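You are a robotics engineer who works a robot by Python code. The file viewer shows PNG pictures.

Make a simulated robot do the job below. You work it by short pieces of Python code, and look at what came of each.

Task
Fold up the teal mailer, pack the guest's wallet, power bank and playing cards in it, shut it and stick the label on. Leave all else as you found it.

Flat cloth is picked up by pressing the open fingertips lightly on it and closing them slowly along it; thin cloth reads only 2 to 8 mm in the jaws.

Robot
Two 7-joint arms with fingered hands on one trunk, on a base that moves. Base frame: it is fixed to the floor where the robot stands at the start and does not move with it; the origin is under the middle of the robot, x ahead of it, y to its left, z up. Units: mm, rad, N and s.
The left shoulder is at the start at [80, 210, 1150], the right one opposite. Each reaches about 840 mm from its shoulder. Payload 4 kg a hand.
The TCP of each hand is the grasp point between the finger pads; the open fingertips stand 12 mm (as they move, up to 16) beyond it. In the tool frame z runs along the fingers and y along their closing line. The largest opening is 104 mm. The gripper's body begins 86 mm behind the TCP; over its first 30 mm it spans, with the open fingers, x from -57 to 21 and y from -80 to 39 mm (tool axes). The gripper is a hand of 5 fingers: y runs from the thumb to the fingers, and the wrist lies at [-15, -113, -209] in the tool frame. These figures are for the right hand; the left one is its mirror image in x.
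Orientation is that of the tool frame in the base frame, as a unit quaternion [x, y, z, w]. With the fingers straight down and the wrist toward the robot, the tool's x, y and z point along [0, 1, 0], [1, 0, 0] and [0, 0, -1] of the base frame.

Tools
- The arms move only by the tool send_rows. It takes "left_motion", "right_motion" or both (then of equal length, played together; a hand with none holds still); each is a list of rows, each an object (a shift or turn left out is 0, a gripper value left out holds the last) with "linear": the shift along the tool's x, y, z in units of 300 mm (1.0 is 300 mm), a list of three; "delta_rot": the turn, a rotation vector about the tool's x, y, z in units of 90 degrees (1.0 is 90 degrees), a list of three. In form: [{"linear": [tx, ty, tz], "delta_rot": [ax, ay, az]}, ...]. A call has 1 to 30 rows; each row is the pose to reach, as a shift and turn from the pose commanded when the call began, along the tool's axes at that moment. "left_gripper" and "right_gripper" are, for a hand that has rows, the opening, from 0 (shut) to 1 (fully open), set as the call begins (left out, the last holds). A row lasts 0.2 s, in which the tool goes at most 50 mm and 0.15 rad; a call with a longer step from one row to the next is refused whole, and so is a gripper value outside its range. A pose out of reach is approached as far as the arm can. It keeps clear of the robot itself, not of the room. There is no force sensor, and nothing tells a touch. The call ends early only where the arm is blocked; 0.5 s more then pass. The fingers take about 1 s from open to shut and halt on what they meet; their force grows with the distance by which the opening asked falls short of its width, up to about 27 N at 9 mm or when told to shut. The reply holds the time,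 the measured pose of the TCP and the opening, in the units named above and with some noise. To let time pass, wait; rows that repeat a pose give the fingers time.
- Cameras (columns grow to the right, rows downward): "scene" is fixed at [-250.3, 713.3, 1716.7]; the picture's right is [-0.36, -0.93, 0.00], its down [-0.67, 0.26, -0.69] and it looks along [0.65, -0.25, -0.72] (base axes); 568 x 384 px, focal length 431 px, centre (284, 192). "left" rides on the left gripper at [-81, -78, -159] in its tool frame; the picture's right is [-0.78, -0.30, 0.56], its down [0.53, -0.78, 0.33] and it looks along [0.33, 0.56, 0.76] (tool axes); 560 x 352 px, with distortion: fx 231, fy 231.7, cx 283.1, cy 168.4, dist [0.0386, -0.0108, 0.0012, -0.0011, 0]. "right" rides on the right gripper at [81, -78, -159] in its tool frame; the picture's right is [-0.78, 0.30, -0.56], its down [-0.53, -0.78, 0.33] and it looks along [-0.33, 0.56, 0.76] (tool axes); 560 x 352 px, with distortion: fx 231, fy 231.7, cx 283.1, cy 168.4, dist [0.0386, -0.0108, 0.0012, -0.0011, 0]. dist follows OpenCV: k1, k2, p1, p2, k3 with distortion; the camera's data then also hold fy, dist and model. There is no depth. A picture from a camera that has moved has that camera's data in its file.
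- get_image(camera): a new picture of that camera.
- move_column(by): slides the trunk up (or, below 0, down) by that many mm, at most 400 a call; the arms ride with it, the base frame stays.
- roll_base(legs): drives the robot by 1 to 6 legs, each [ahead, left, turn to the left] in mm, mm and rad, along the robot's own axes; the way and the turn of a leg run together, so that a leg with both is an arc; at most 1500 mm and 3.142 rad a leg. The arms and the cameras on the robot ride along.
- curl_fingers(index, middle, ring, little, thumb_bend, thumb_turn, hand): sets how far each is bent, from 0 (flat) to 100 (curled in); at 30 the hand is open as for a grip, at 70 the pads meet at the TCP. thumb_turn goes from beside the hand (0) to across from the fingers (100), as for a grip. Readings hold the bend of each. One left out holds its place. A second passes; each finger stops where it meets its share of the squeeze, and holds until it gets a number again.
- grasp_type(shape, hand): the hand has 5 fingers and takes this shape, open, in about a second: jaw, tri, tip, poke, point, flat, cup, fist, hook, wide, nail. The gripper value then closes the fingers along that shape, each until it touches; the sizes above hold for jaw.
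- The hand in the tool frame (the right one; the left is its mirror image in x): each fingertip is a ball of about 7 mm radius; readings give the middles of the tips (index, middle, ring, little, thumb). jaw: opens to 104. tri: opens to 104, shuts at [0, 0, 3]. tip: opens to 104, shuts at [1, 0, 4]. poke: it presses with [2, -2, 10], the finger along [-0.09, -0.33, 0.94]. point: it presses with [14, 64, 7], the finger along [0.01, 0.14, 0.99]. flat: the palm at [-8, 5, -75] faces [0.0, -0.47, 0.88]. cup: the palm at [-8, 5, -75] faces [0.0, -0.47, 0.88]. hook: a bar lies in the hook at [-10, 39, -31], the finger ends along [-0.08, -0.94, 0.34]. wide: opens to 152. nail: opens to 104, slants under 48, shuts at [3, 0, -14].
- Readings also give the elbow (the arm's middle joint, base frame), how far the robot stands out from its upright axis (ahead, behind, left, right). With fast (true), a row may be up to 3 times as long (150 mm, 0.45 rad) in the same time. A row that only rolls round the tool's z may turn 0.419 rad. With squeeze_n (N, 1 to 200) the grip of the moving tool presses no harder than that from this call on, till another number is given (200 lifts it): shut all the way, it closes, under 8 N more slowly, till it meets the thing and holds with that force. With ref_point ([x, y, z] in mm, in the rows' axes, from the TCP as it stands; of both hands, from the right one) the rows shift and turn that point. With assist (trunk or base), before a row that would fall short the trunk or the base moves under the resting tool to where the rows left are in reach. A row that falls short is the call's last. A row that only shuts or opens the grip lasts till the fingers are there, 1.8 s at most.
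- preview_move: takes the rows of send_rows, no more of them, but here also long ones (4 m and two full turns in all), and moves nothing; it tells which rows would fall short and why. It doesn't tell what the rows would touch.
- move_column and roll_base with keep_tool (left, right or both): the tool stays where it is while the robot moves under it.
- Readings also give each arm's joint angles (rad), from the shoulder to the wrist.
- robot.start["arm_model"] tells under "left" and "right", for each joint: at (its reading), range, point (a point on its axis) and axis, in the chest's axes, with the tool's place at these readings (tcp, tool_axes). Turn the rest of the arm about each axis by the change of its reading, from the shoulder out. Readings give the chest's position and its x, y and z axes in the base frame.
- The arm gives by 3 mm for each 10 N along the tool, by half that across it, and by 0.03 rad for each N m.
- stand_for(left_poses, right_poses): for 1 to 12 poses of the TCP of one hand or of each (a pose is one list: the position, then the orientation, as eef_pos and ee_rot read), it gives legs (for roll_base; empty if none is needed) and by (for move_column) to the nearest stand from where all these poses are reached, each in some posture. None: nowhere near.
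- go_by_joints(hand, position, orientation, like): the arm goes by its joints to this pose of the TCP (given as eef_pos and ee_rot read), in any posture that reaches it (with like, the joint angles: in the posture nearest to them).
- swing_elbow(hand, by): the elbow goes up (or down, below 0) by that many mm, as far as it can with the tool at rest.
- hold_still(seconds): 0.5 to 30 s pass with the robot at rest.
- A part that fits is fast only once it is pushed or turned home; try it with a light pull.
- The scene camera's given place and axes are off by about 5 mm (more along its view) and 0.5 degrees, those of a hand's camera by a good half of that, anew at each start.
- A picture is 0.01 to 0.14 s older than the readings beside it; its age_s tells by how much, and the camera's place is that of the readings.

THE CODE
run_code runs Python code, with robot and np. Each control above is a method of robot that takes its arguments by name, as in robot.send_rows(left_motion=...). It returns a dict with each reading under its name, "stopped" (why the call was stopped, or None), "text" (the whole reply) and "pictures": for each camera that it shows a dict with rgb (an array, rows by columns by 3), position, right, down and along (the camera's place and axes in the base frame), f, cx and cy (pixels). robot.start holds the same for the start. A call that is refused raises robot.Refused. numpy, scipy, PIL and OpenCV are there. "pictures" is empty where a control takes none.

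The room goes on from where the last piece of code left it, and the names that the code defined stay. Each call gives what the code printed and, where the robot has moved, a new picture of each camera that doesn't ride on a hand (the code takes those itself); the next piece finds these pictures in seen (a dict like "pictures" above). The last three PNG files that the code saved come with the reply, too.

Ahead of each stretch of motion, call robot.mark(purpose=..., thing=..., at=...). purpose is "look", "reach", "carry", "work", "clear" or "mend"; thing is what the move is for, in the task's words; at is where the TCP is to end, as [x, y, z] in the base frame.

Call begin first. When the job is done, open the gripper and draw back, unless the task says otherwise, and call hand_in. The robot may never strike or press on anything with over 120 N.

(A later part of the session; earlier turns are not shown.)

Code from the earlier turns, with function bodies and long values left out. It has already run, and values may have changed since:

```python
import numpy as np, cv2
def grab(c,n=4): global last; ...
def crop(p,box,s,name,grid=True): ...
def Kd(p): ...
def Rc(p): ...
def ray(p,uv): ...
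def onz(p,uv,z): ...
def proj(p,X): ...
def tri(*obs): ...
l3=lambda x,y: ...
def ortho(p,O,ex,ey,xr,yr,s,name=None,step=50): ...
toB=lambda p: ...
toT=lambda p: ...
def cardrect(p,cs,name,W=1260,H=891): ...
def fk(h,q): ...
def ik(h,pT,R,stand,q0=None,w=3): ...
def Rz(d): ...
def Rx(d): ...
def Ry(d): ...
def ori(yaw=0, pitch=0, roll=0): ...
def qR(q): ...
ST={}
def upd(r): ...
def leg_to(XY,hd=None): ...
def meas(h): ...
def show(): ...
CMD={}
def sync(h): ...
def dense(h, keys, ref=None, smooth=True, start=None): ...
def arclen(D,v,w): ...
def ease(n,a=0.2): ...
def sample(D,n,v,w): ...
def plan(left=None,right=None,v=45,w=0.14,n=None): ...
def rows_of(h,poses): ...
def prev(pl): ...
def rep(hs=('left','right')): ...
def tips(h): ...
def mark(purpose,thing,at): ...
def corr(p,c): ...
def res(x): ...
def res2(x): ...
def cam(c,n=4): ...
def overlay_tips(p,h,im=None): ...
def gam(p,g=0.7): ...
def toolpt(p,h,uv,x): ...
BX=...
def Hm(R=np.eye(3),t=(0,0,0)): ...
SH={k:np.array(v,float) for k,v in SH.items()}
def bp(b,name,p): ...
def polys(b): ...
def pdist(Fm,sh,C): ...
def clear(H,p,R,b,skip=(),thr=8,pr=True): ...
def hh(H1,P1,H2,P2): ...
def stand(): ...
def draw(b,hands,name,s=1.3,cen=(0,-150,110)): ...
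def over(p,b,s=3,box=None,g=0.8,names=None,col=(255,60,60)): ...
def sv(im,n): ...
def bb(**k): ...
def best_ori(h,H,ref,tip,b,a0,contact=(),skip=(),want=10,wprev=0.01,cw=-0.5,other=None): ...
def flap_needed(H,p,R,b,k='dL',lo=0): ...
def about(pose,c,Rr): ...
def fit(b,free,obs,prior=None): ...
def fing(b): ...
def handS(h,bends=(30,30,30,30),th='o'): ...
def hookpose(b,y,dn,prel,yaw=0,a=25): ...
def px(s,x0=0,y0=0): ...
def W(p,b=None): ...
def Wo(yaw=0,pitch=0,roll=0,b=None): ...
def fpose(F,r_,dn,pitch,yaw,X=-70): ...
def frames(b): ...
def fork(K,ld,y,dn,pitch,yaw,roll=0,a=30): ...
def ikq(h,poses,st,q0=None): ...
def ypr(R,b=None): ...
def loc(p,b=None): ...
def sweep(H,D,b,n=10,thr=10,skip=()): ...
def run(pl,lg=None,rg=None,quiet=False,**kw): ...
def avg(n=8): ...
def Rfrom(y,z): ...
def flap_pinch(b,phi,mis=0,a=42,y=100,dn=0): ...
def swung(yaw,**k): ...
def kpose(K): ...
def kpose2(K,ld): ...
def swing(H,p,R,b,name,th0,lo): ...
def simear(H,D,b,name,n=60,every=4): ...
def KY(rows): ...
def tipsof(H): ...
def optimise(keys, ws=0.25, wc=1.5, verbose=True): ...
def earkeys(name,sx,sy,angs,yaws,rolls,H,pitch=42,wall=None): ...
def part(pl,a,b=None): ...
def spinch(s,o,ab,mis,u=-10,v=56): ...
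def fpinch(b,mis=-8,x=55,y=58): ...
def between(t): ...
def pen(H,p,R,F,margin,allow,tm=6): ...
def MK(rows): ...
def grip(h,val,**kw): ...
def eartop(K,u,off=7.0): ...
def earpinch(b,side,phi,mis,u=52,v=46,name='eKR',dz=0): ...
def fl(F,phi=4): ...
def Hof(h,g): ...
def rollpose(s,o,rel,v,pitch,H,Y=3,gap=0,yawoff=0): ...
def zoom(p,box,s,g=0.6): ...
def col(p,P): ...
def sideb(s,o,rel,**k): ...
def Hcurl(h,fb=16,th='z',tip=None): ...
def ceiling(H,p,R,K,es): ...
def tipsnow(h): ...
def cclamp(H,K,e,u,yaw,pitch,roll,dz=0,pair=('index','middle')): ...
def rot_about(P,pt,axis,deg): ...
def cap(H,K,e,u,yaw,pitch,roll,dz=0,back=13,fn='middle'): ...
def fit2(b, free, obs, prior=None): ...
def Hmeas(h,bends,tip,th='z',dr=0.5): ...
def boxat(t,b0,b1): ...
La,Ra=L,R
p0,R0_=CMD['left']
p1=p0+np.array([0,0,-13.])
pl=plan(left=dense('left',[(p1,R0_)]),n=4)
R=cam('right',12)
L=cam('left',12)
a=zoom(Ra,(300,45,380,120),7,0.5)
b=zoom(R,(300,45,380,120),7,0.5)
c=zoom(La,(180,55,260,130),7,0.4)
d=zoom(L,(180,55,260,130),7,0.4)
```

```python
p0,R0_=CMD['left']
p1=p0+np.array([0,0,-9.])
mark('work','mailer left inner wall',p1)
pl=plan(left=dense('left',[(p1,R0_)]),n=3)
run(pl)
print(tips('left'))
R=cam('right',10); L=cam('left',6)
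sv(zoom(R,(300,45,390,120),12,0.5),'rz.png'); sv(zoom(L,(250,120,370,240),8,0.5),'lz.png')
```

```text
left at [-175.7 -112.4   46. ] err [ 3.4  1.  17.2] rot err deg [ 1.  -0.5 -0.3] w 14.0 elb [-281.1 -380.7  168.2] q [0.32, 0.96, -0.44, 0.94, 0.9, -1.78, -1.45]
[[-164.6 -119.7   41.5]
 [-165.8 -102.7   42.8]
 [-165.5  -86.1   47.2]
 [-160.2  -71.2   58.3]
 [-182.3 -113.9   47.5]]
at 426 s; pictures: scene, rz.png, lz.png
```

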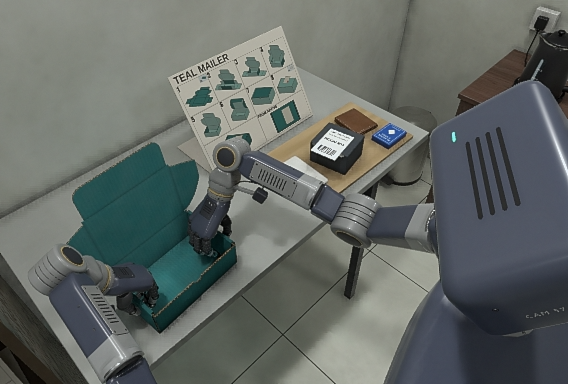

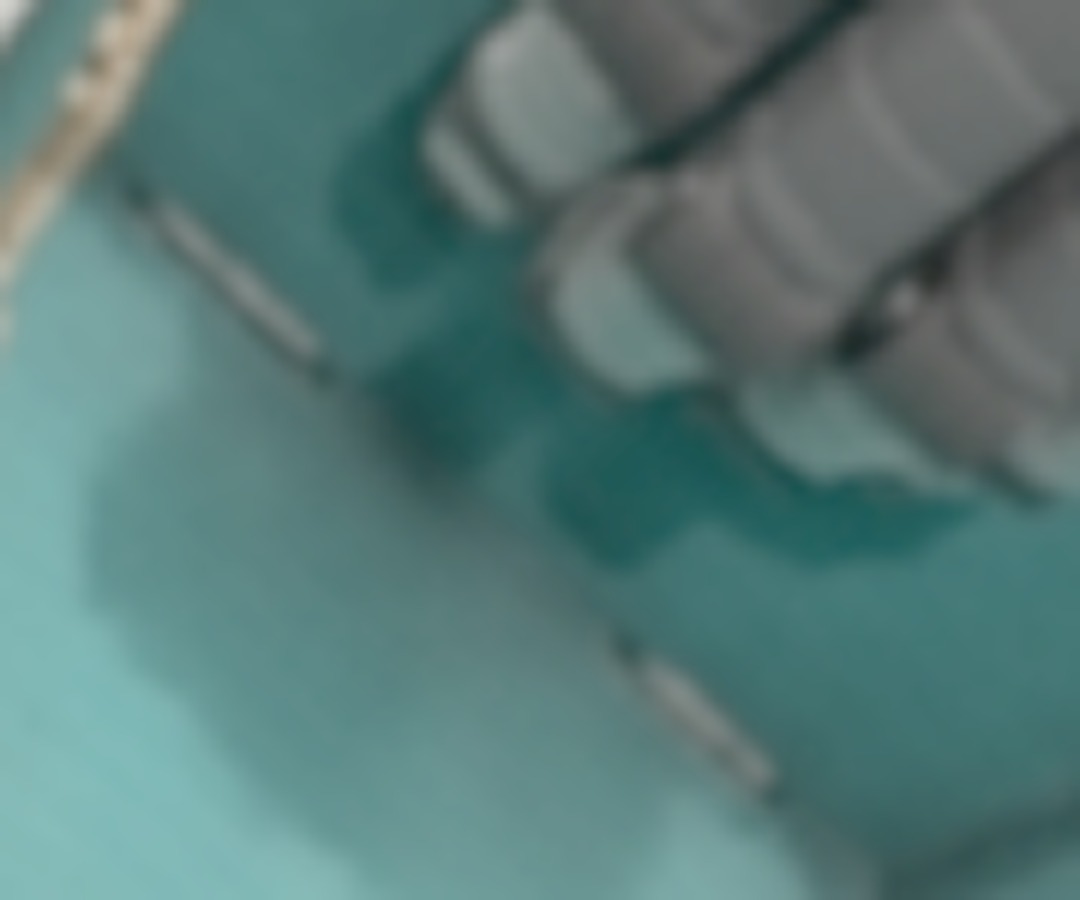

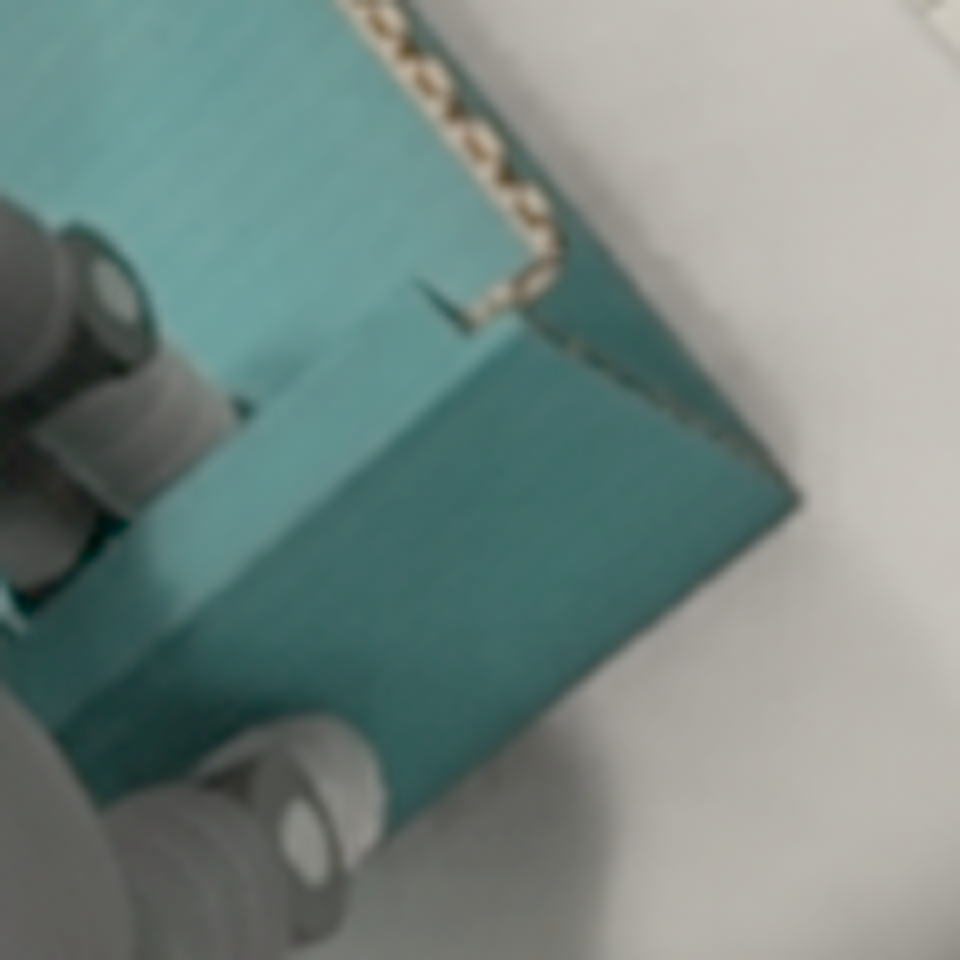

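```python
p0,R0_=CMD['left']
p1=np.array([-176.5,-112.8,41.])
mark('clear','mailer left side wall',p1)
run(plan(left=dense('left',[(p1,R0_)]),n=2))
grip('left',0.28)
print(tipsnow('left')[1])
R=cam('right',10); L=cam('left',6)
sv(zoom(R,(290,0,450,150),7,0.5),'rz.png'); sv(zoom(L,(250,120,370,240),8,0.5),'lz.png')
```

```text
left at [-175.3 -111.5   45.7] err [1.2 1.3 4.7] rot err deg [ 0.3 -0.3  0. ] w 13.0 elb [-283.  -378.5  172.3] q [0.32, 0.96, -0.44, 0.96, 0.9, -1.8, -1.43]
left width 36.0 [56.0, 56.0, 59.0, 59.0, 57.0, 100.0]
[[ -5.7  26.2   2.7]
 [ 12.1  24.7   2.9]
 [ 28.7  23.2  -0.9]
 [ 42.4  24.9 -12.3]
 [  0.2 -16.2   1.6]]
at 429 s; pictures: scene, rz.png, lz.png
```

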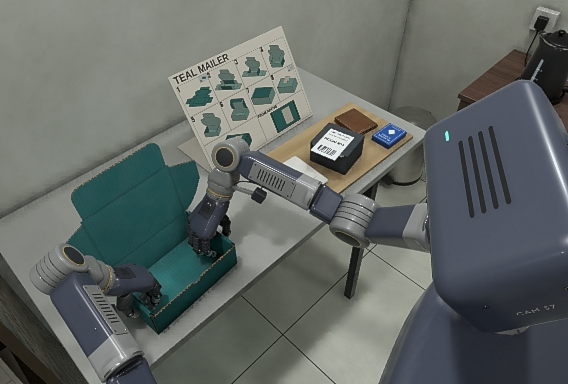

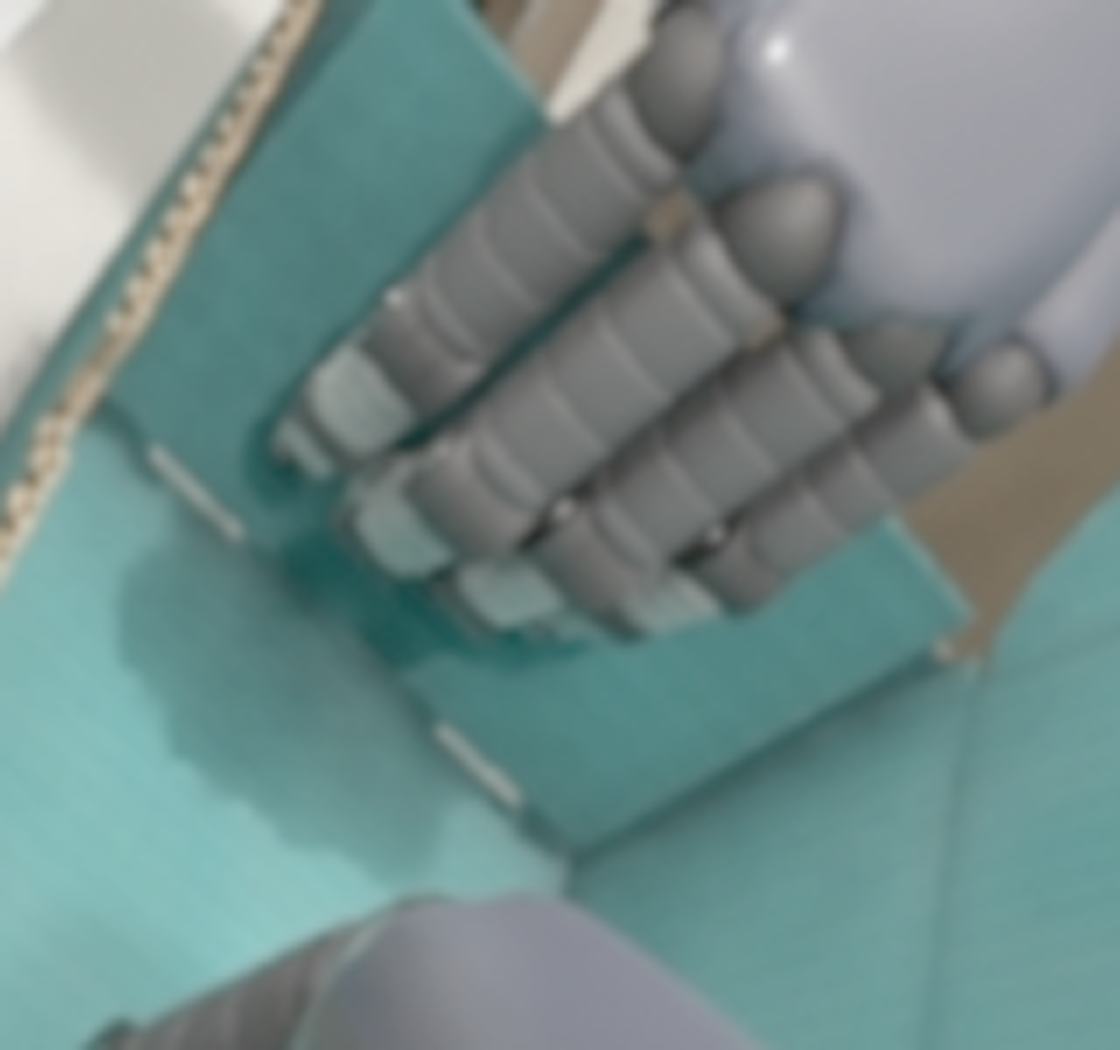

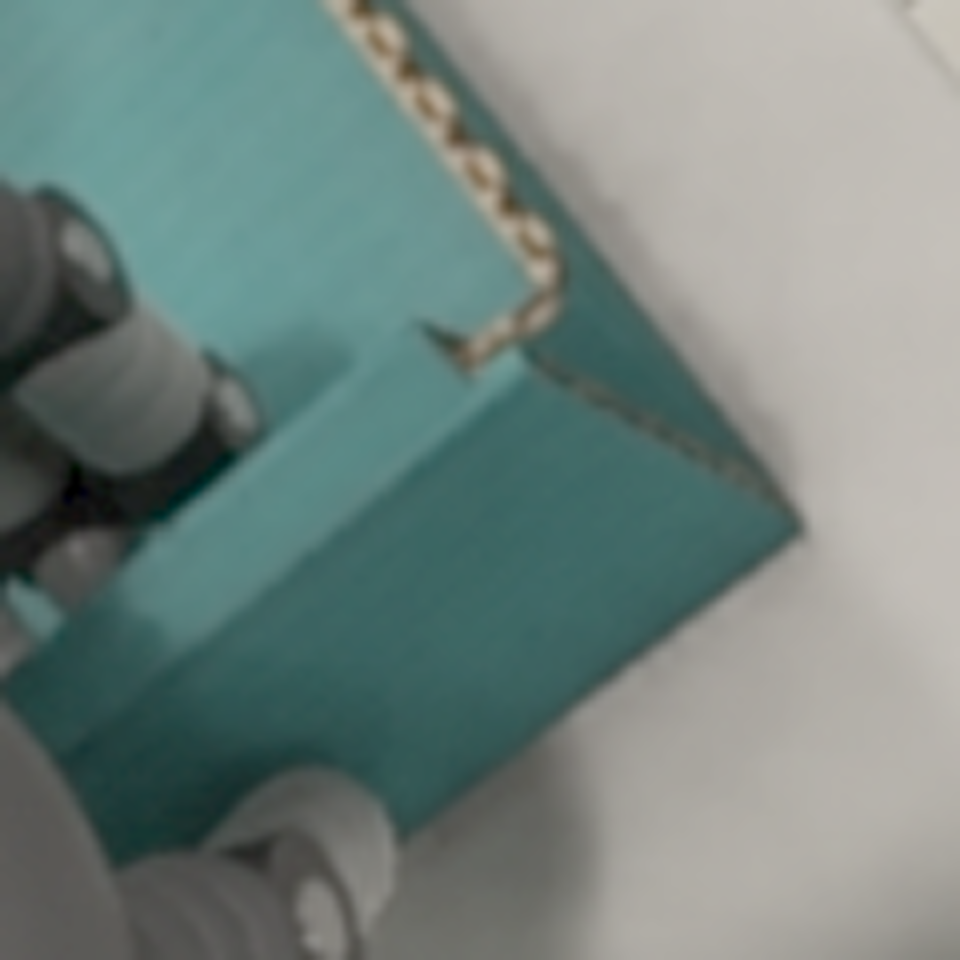

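```python
S=cam('scene',6); L=cam('left',6); R=cam('right',6)
b=bb(x=-61,y=-75,oL=88,sL=75,iL=95)
sv(over(S,b,4,(60,100,360,384)),'s4.png'); sv(over(L,b,2),'l2.png'); sv(over(R,b,2),'r2.png')
H=Hof('right',0.3); print(type(H), [np.shape(x) for x in H] if isinstance(H,(tuple,list)) else H.shape if hasattr(H,'shape') else H.keys())
print(H if len(str(H))<3000 else str(H)[:3000])
import dis
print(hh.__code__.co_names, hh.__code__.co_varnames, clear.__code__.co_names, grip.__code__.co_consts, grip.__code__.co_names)
```

```text
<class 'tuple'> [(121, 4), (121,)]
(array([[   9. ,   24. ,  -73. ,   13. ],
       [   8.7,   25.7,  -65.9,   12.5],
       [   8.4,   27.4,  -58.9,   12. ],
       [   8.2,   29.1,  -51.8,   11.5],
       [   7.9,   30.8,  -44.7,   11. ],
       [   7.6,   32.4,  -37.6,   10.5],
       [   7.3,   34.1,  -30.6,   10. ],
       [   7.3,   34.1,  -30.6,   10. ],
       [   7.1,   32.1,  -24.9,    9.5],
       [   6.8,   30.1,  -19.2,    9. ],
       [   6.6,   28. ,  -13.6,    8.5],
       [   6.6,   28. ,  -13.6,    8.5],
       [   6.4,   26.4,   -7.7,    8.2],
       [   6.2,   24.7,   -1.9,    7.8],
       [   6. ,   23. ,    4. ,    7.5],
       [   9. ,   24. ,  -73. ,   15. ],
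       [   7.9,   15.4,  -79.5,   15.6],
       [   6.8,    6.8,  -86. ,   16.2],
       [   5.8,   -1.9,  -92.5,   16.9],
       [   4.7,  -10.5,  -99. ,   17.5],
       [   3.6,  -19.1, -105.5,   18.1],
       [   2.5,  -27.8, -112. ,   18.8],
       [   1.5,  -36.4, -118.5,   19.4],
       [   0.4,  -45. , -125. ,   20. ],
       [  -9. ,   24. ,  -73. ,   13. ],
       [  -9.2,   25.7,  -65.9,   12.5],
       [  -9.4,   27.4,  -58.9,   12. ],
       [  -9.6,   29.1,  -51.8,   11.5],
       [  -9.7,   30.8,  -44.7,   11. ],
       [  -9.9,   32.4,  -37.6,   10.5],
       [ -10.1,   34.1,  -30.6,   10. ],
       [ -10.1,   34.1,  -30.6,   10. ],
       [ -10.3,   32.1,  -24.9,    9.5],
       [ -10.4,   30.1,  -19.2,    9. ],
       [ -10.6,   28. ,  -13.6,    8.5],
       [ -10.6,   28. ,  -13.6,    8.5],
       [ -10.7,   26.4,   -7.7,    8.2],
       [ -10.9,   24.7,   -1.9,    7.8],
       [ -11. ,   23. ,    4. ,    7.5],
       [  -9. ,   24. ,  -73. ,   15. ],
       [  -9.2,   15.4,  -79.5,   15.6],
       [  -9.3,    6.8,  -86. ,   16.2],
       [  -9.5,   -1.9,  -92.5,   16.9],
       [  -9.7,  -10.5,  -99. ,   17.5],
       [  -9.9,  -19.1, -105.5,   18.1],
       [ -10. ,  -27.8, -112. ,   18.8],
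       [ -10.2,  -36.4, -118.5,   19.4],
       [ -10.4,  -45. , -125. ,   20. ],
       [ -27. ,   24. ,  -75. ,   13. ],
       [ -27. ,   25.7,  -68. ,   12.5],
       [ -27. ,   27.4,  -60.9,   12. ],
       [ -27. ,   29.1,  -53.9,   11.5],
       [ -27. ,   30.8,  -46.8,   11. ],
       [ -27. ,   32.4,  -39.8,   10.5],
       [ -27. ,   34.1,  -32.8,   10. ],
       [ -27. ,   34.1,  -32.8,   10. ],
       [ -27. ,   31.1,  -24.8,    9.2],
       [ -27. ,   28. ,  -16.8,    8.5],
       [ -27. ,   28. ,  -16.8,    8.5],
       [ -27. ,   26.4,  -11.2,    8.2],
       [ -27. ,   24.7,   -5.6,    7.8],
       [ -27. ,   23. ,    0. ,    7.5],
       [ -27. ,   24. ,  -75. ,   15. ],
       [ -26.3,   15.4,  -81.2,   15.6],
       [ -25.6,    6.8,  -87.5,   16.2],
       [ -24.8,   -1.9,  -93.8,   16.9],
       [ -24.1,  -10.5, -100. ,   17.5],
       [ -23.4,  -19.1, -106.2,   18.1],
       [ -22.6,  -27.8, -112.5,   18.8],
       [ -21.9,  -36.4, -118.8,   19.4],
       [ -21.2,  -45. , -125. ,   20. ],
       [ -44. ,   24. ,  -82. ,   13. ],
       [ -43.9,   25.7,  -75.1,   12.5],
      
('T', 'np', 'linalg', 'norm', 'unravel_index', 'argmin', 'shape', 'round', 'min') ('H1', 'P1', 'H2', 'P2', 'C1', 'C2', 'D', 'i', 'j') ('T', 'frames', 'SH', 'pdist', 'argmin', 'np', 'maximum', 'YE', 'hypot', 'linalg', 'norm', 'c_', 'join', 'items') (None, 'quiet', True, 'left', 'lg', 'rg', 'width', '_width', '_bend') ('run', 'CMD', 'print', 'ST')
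at 429 s; pictures: s4.png, l2.png, r2.png
```

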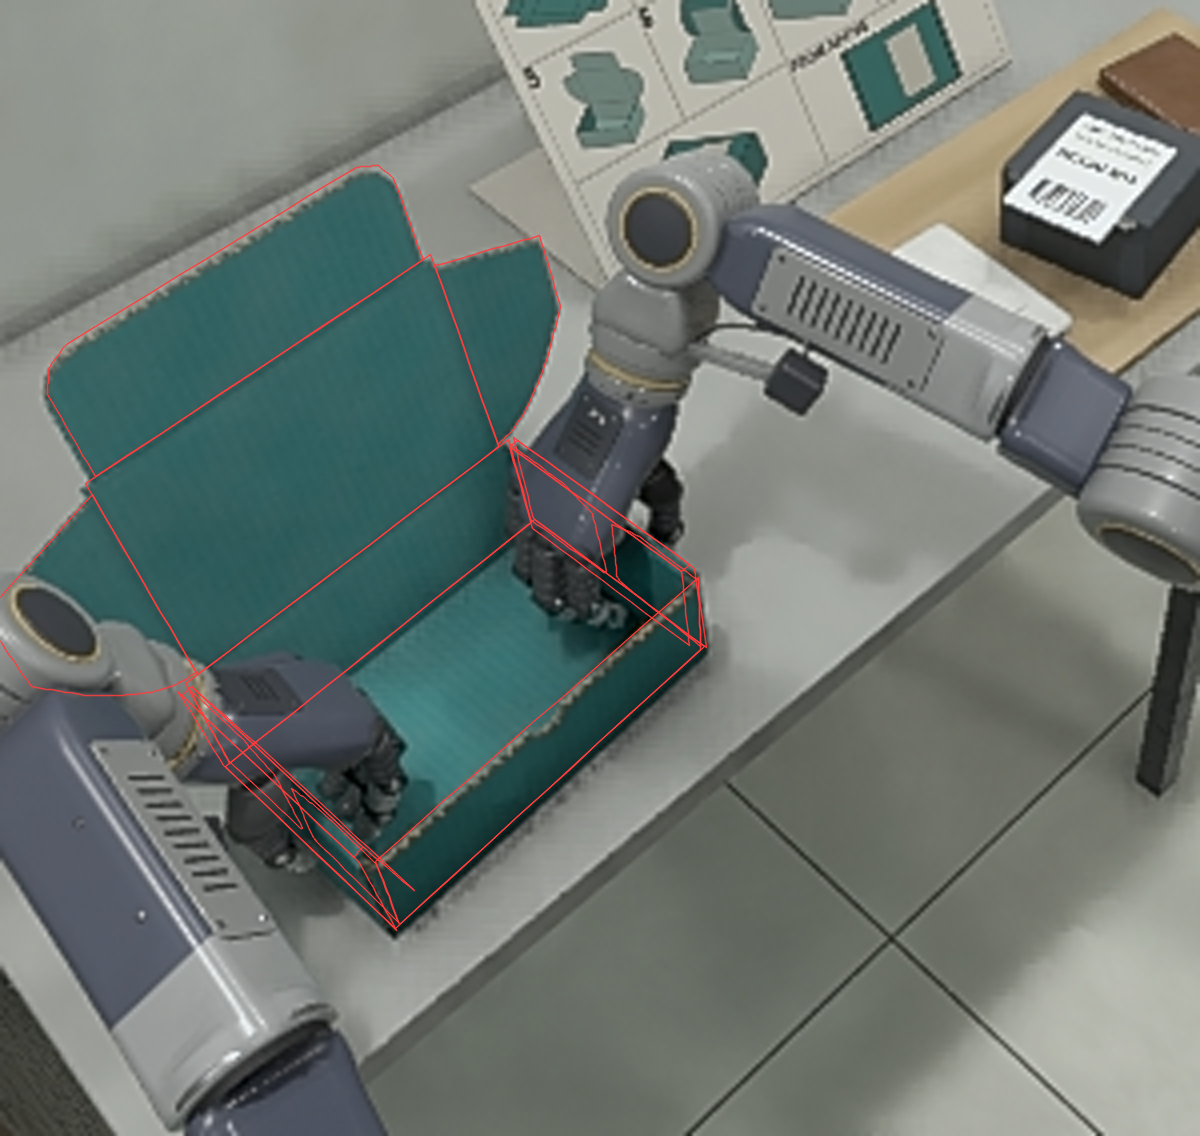

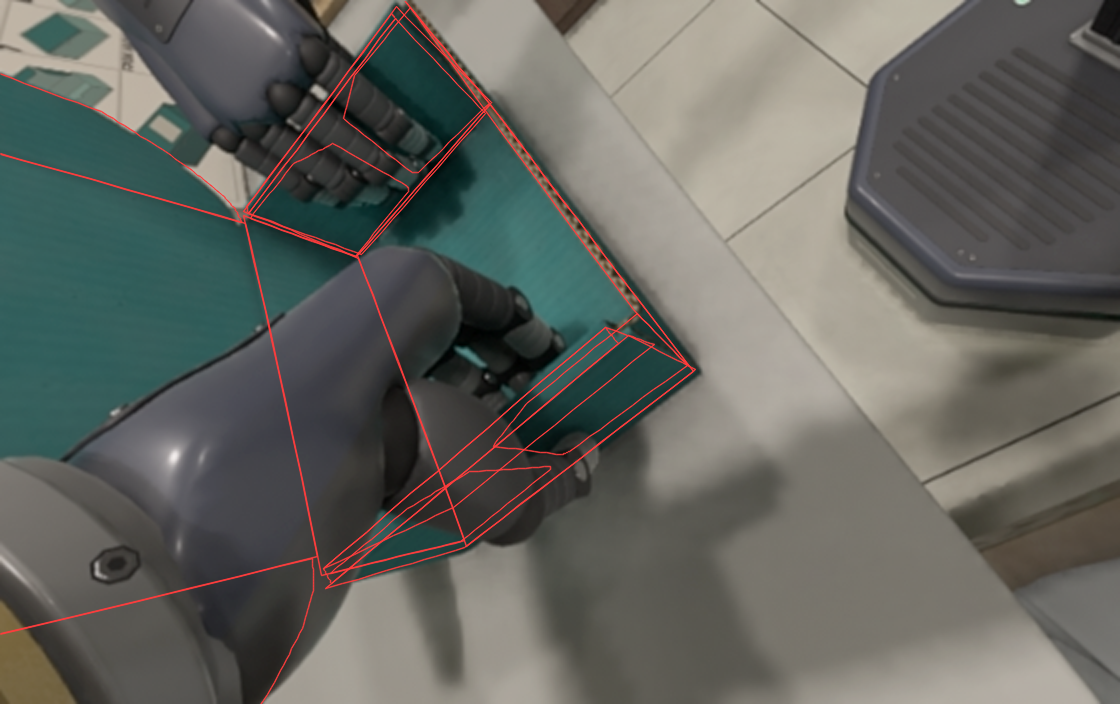

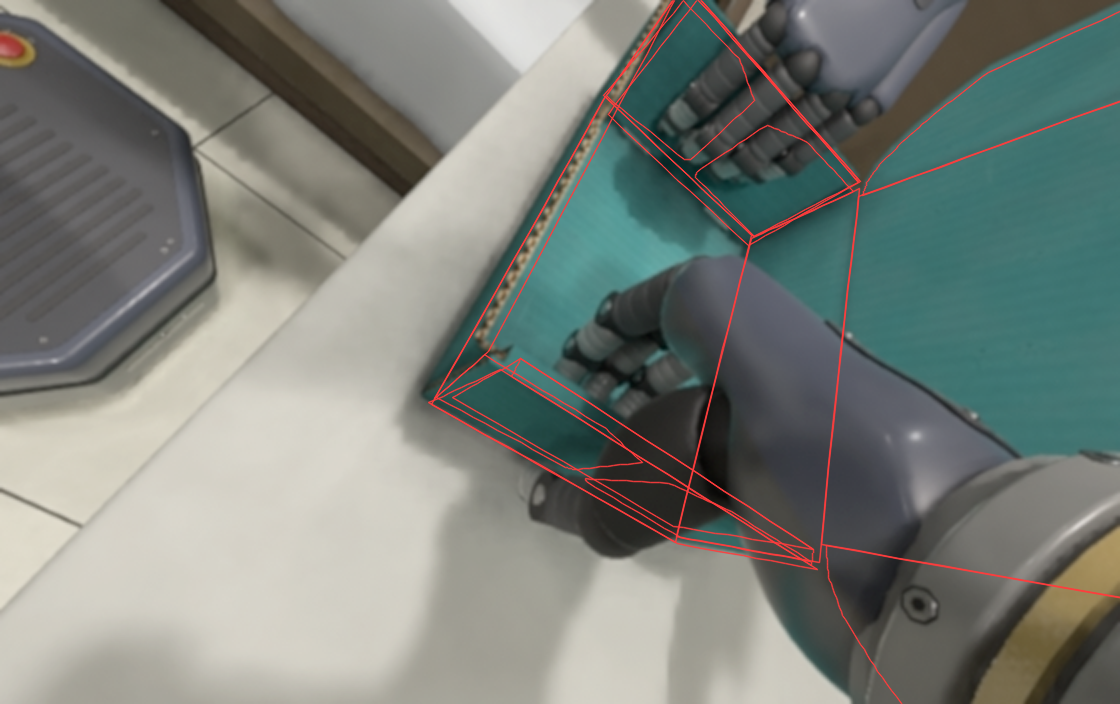

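```python
BX.update(x=-63.5,y=-76.5,F=83.3)
HR3=Hof('right',0.3); HLs=Hof('left',0.1)
print(sorted(set(HR3[1])))
PL=CMD['left']; print(loc(PL[0]),ypr(PL[1]), loc(CMD['right'][0]), ypr(CMD['right'][1]))
q0=np.array(ST['right_joint angles'])
def presspose(yaw,pitch,roll,Xp,Yp,z,tip=np.array([6.5,22.6,4.0])):
    Rm=Wo(yaw,pitch,roll); return (W([Xp,Yp,z])-Rm@tip,Rm)
for yaw in (20,35,50,65):
  for pitch in (15,30):
    for roll in (0,):
        P=presspose(yaw,pitch,roll,-111.5,-64,82+7)
        print(yaw,pitch,roll,hh(HR3,P,HLs,PL),hh(HR3,P,HLs,(PL[0]+Wo()@np.zeros(3)+W([0,15,0])-W([0,0,0]),PL[1])))
        clear(HR3,P[0],P[1],BX,thr=6)
        ikq('right',[('p',P)],stand(),q0)
```

```text
[np.str_('camera'), np.str_('flange'), np.str_('index1'), np.str_('index2'), np.str_('index3'), np.str_('little1'), np.str_('little2'), np.str_('little3'), np.str_('middle1'), np.str_('middle2'), np.str_('middle3'), np.str_('palm'), np.str_('ring1'), np.str_('ring2'), np.str_('ring3'), np.str_('stalk'), np.str_('thenar'), np.str_('thumb2'), np.str_('thumb3'), np.str_('wrist')]
[-115.5  -27.4   41. ] [-92.5  -8.    0. ] [111.6 -29.3  41. ] [94.5 -7.   0. ]
20 15 0 (-11, np.str_('ring2'), np.str_('palm')) (4, np.str_('ring2'), np.str_('palm'))
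   p err 0 [-0.77, 0.61, -0.04, 1.43, -0.3, -1.2, 0.37] elb [ 115. -485.  104.] wr [ -73. -310.  260.] d 426
20 30 0 (-5, np.str_('ring3'), np.str_('palm')) (9, np.str_('ring3'), np.str_('palm'))
   p err 0 [-0.61, 0.44, -0.31, 1.51, -0.47, -0.91, 0.62] elb [ 165. -504.   81.] wr [ -57. -344.  206.] d 409
35 15 0 (-19, np.str_('ring2'), np.str_('palm')) (-4, np.str_('ring2'), np.str_('palm'))
   p err 0 [-0.06, 0.85, -1.03, 1.45, 0.32, -1.07, 0.52] elb [ 229. -379.  155.] wr [ -34. -279.  260.] d 423
35 30 0 (-14, np.str_('ring2'), np.str_('palm')) (0, np.str_('ring3'), np.str_('palm'))
   p err 0 [-0.33, 0.44, -0.47, 1.54, 0.01, -0.78, 0.2] elb [ 196. -488.   82.] wr [ -10. -309.  206.] d 403
50 15 0 (-23, np.str_('ring2'), np.str_('palm')) (-15, np.str_('little3'), np.str_('palm'))
   p err 0 [0.03, 0.89, -1.03, 1.38, 0.68, -0.94, 0.11] elb [ 247. -372.  164.] wr [  -5. -240.  260.] d 437
50 30 0 (-20, np.str_('ring2'), np.str_('palm')) (-10, np.str_('little3'), np.str_('palm'))
   p err 0 [-0.04, 0.56, -0.73, 1.46, 0.59, -0.72, -0.22] elb [ 232. -452.   98.] wr [  25. -262.  206.] d 420
65 15 0 (-22, np.str_('ring1'), np.str_('palm')) (-19, np.str_('little2'), np.str_('palm'))
   p err 0 [0.04, 0.95, -0.99, 1.23, 1.07, -0.94, -0.37] elb [ 249. -360.  178.] wr [  13. -194.  260.] d 467
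65 30 0 (-23, np.str_('ring2'), np.str_('palm')) (-20, np.str_('little3'), np.str_('palm'))
   p err 0 [0.03, 0.68, -0.75, 1.29, 1.12, -0.8, -0.71] elb [ 242. -420.  119.] wr [  48. -208.  206.] d 456
at 429 s; pictures: none, as the robot has not moved
```

```python
def segd(P,a,b):
    d=b-a; t=np.clip((P-a)@d/(d@d),0,1); return np.linalg.norm(P-(a+t[:,None]*d),axis=1)
def wristof(h,P): return P[0]+P[1]@np.array([-15 if h=='right' else 15,-113,-209.])
def armclear(H,P,h2,P2,elb):
    C=P[0]+H[0][:,:3]@P[1].T; d=segd(C,wristof(h2,P2),elb)-H[0][:,3]-52; i=d.argmin(); return round(d[i]),str(H[1][i])
elbL=toT(ST['left_elbow'])
for yaw in (-15,0,10,20):
  for pitch in (25,35,45):
        P=presspose(yaw,pitch,0,-111.5,-65,82+7)
        print(yaw,pitch,hh(HR3,P,HLs,PL),armclear(HR3,P,'left',PL,elbL))
        clear(HR3,P[0],P[1],BX,thr=8)
        ikq('right',[('p',P)],stand(),q0)
```

```text
-15 25 (9, np.str_('index1'), np.str_('palm')) (-66, 'camera')
   p err 0 [-1.13, 0.75, 0.14, 1.09, -1.08, -1.37, 1.15] elb [  51. -519.  127.] wr [-187. -364.  225.] d 493
-15 35 (12, np.str_('middle3'), np.str_('index1')) (-58, 'camera')
   p err 0 [-1.1, 0.69, 0.0, 1.05, -1.2, -1.35, 1.31] elb [  69. -518.  116.] wr [-191. -384.  186.] d 499
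-15 45 (12, np.str_('middle3'), np.str_('index1')) (-29, 'camera')
   p err 0 [-1.07, 0.65, -0.11, 0.97, -1.35, -1.35, 1.49] elb [  80. -516.  109.] wr [-194. -397.  144.] d 512
0 25 (5, np.str_('ring2'), np.str_('palm')) (-33, 'camera')
   p err 0 [-0.95, 0.6, -0.06, 1.33, -0.81, -1.23, 0.92] elb [ 101. -507.  101.] wr [-132. -361.  225.] d 448
0 35 (8, np.str_('ring3'), np.str_('palm')) (-31, 'camera')
   p err 0 [-0.89, 0.52, -0.21, 1.32, -0.98, -1.15, 1.12] elb [ 124. -511.   90.] wr [-130. -381.  186.] d 450
0 45 (8, np.str_('middle3'), np.str_('index1')) (-16, 'camera')
   p err 0 [-0.83, 0.47, -0.32, 1.26, -1.2, -1.1, 1.35] elb [ 141. -514.   84.] wr [-129. -395.  144.] d 462
10 25 (0, np.str_('ring2'), np.str_('palm')) (-1, 'camera')
   p err 0 [-0.81, 0.53, -0.15, 1.43, -0.62, -1.12, 0.74] elb [ 128. -502.   92.] wr [ -95. -351.  225.] d 426
10 35 (2, np.str_('ring3'), np.str_('palm')) (3, 'camera')
   p err 0 [-0.73, 0.44, -0.3, 1.44, -0.81, -0.98, 0.96] elb [ 154. -511.   81.] wr [ -90. -371.  186.] d 425
10 45 (3, np.str_('ring3'), np.str_('index1')) (15, 'camera')
   p err 0 [-0.66, 0.38, -0.42, 1.39, -1.09, -0.88, 1.23] elb [ 173. -519.   75.] wr [ -87. -384.  144.] d 436
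20 25 (-6, np.str_('ring2'), np.str_('palm')) (32, 'camera')
   p err 0 [-0.66, 0.49, -0.23, 1.5, -0.39, -1.01, 0.53] elb [ 151. -497.   87.] wr [ -62. -335.  225.] d 411
20 35 (-3, np.str_('ring3'), np.str_('palm')) (39, 'camera')
   p err 0 [-0.57, 0.39, -0.37, 1.51, -0.58, -0.81, 0.73] elb [ 178. -512.   76.] wr [ -53. -354.  186.] d 409
20 45 (-2, np.str_('ring3'), np.str_('index1')) (50, 'camera')
   p err 0 [-0.53, 0.31, -0.44, 1.47, -0.92, -0.63, 1.04] elb [ 194. -529.   69.] wr [ -48. -366.  144.] d 418
at 429 s; pictures: none, as the robot has not moved
```

```python
fr=frames(BX); 
print('oL',[np.round(loc(bp(BX,'oL',q)),1) for q in SH['oL']])
print('iL',[np.round(loc(bp(BX,'iL',q)),1) for q in SH['iL']])
print('F',[np.round(loc(bp(BX,'F',q)),1) for q in SH['F']])
print('oR',[np.round(loc(bp(BX,'oR',q)),1) for q in SH['oR']])
sv(zoom(L,(100,0,370,300),4,0.5),'lz.png'); sv(zoom(R,(200,0,450,300),4,0.5),'rz.png')
print(meas('left')[0], loc(meas('left')[0])); print([np.round(loc(t),1) for t in tipsnow('left')[0]])
```

```text
Traceback (most recent call last):
  File "code206", line 2, in <module>
    print('oL',[np.round(loc(bp(BX,'oL',q)),1) for q in SH['oL']])
                             ~~^^^^^^^^^^^
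  File "code31", line 25, in bp
    def bp(b,name,p): return (frames(b)[name]@np.r_[p,1])[:3]
                              ~~~~~~~~~~~~~~~^~~~~~~~~~~
ValueError: matmul: Input operand 1 has a mismatch in its core dimension 0, with gufunc signature (n?,k),(k,m?)->(n?,m?) (size 3 is different from 4)
at 429 s; pictures: none, as the robot has not moved
```

```python
for nme in ('oL','iL','F','oR','iR'):
    print(nme,[np.round(loc(bp(BX,nme,[q[0],q[1],0])),1).tolist() for q in SH[nme]])
sv(zoom(L,(100,0,370,300),4,0.5),'lz.png'); sv(zoom(R,(200,0,450,300),4,0.5),'rz.png')
print(meas('left')[0], loc(meas('left')[0])); print([np.round(loc(t),1) for t in tipsnow('left')[0]])
```

```text
oL [[-118.0, -78.0, 1.5], [-118.0, 78.0, 1.5], [-118.0, 78.0, 81.0], [-118.0, -78.0, 81.0]]
iL [[-111.5, -74.0, 81.0], [-111.5, 74.0, 81.0], [-111.5, 70.5, 4.0], [-111.5, -70.5, 4.0]]
F [[115.0, -76.5, 1.5], [-115.0, -76.5, 1.5], [-115.0, -85.7, 80.0], [115.0, -85.7, 80.0]]
oR [[118.0, 78.0, 1.5], [118.0, -78.0, 1.5], [118.0, -78.0, 81.0], [118.0, 78.0, 81.0]]
iR [[111.5, 74.0, 81.0], [111.5, -74.0, 81.0], [111.5, -70.5, 4.0], [111.5, 70.5, 4.0]]
[-175.  -112.8   42. ] [-114.   -27.5   42. ]
[array([-96.1, -35.5,  35.7]), array([-94.6, -18.1,  35.7]), array([-92.2,  -1.2,  38.7]), array([-87.2,  12.1,  50.7]), array([-125.3,  -26.4,   41.7])]
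at 429 s; pictures: scene, lz.png, rz.png
```

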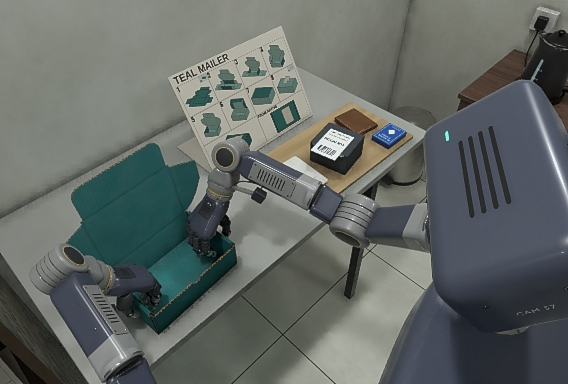

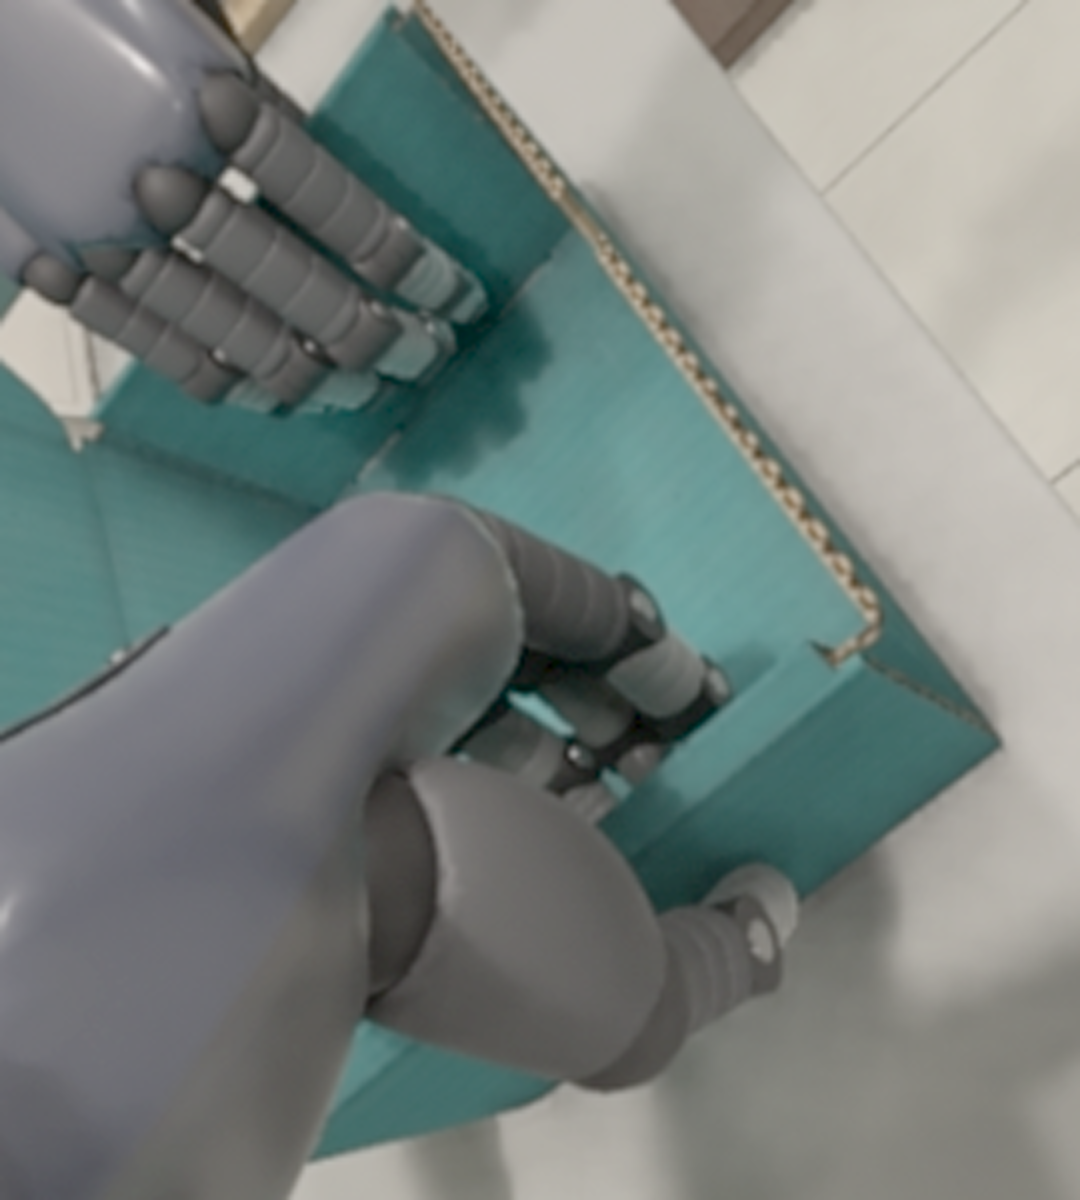

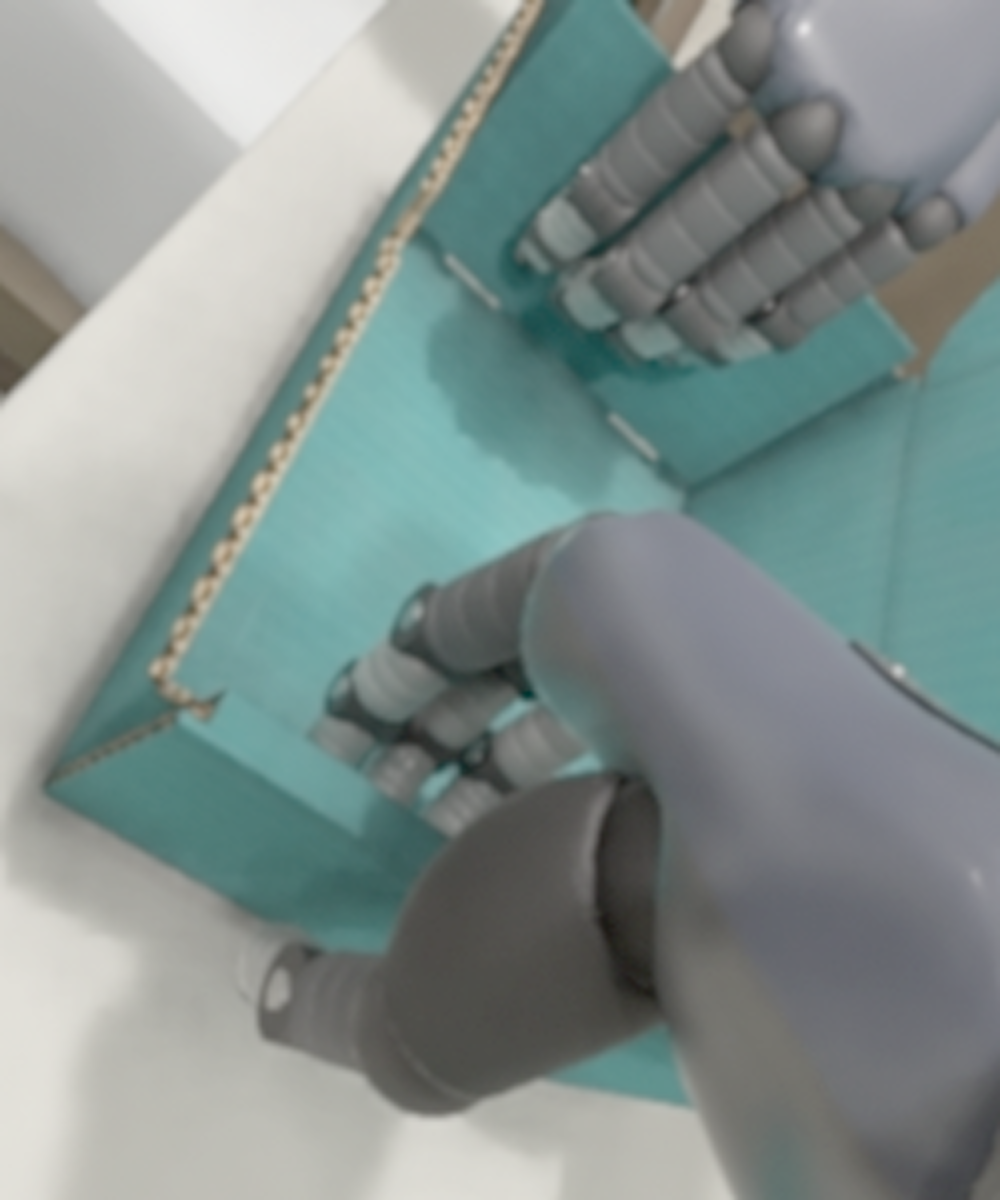

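```python
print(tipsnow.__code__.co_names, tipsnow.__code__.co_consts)
print(tipsnow('left')); print(ST['left_width'],ST['left_bend'],ST['t'],ST['left_fingertips'])
L=cam('left',6); R=cam('right',6)
sv(zoom(L,(100,0,370,300),4,0.5),'lz.png'); sv(zoom(R,(200,0,450,300),4,0.5),'rz.png')
```

```text
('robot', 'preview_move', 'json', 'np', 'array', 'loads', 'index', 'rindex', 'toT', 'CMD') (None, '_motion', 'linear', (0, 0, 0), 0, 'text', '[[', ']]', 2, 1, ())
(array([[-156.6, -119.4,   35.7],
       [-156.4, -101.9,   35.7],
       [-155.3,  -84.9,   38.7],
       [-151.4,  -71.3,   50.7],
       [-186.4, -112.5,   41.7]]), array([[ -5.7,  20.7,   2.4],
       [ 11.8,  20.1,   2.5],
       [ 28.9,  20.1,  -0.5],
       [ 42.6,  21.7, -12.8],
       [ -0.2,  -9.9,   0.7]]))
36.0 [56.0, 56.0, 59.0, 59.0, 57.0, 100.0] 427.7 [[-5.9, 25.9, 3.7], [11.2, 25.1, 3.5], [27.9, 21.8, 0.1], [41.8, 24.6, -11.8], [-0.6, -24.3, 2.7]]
at 429 s; pictures: scene, lz.png, rz.png
```

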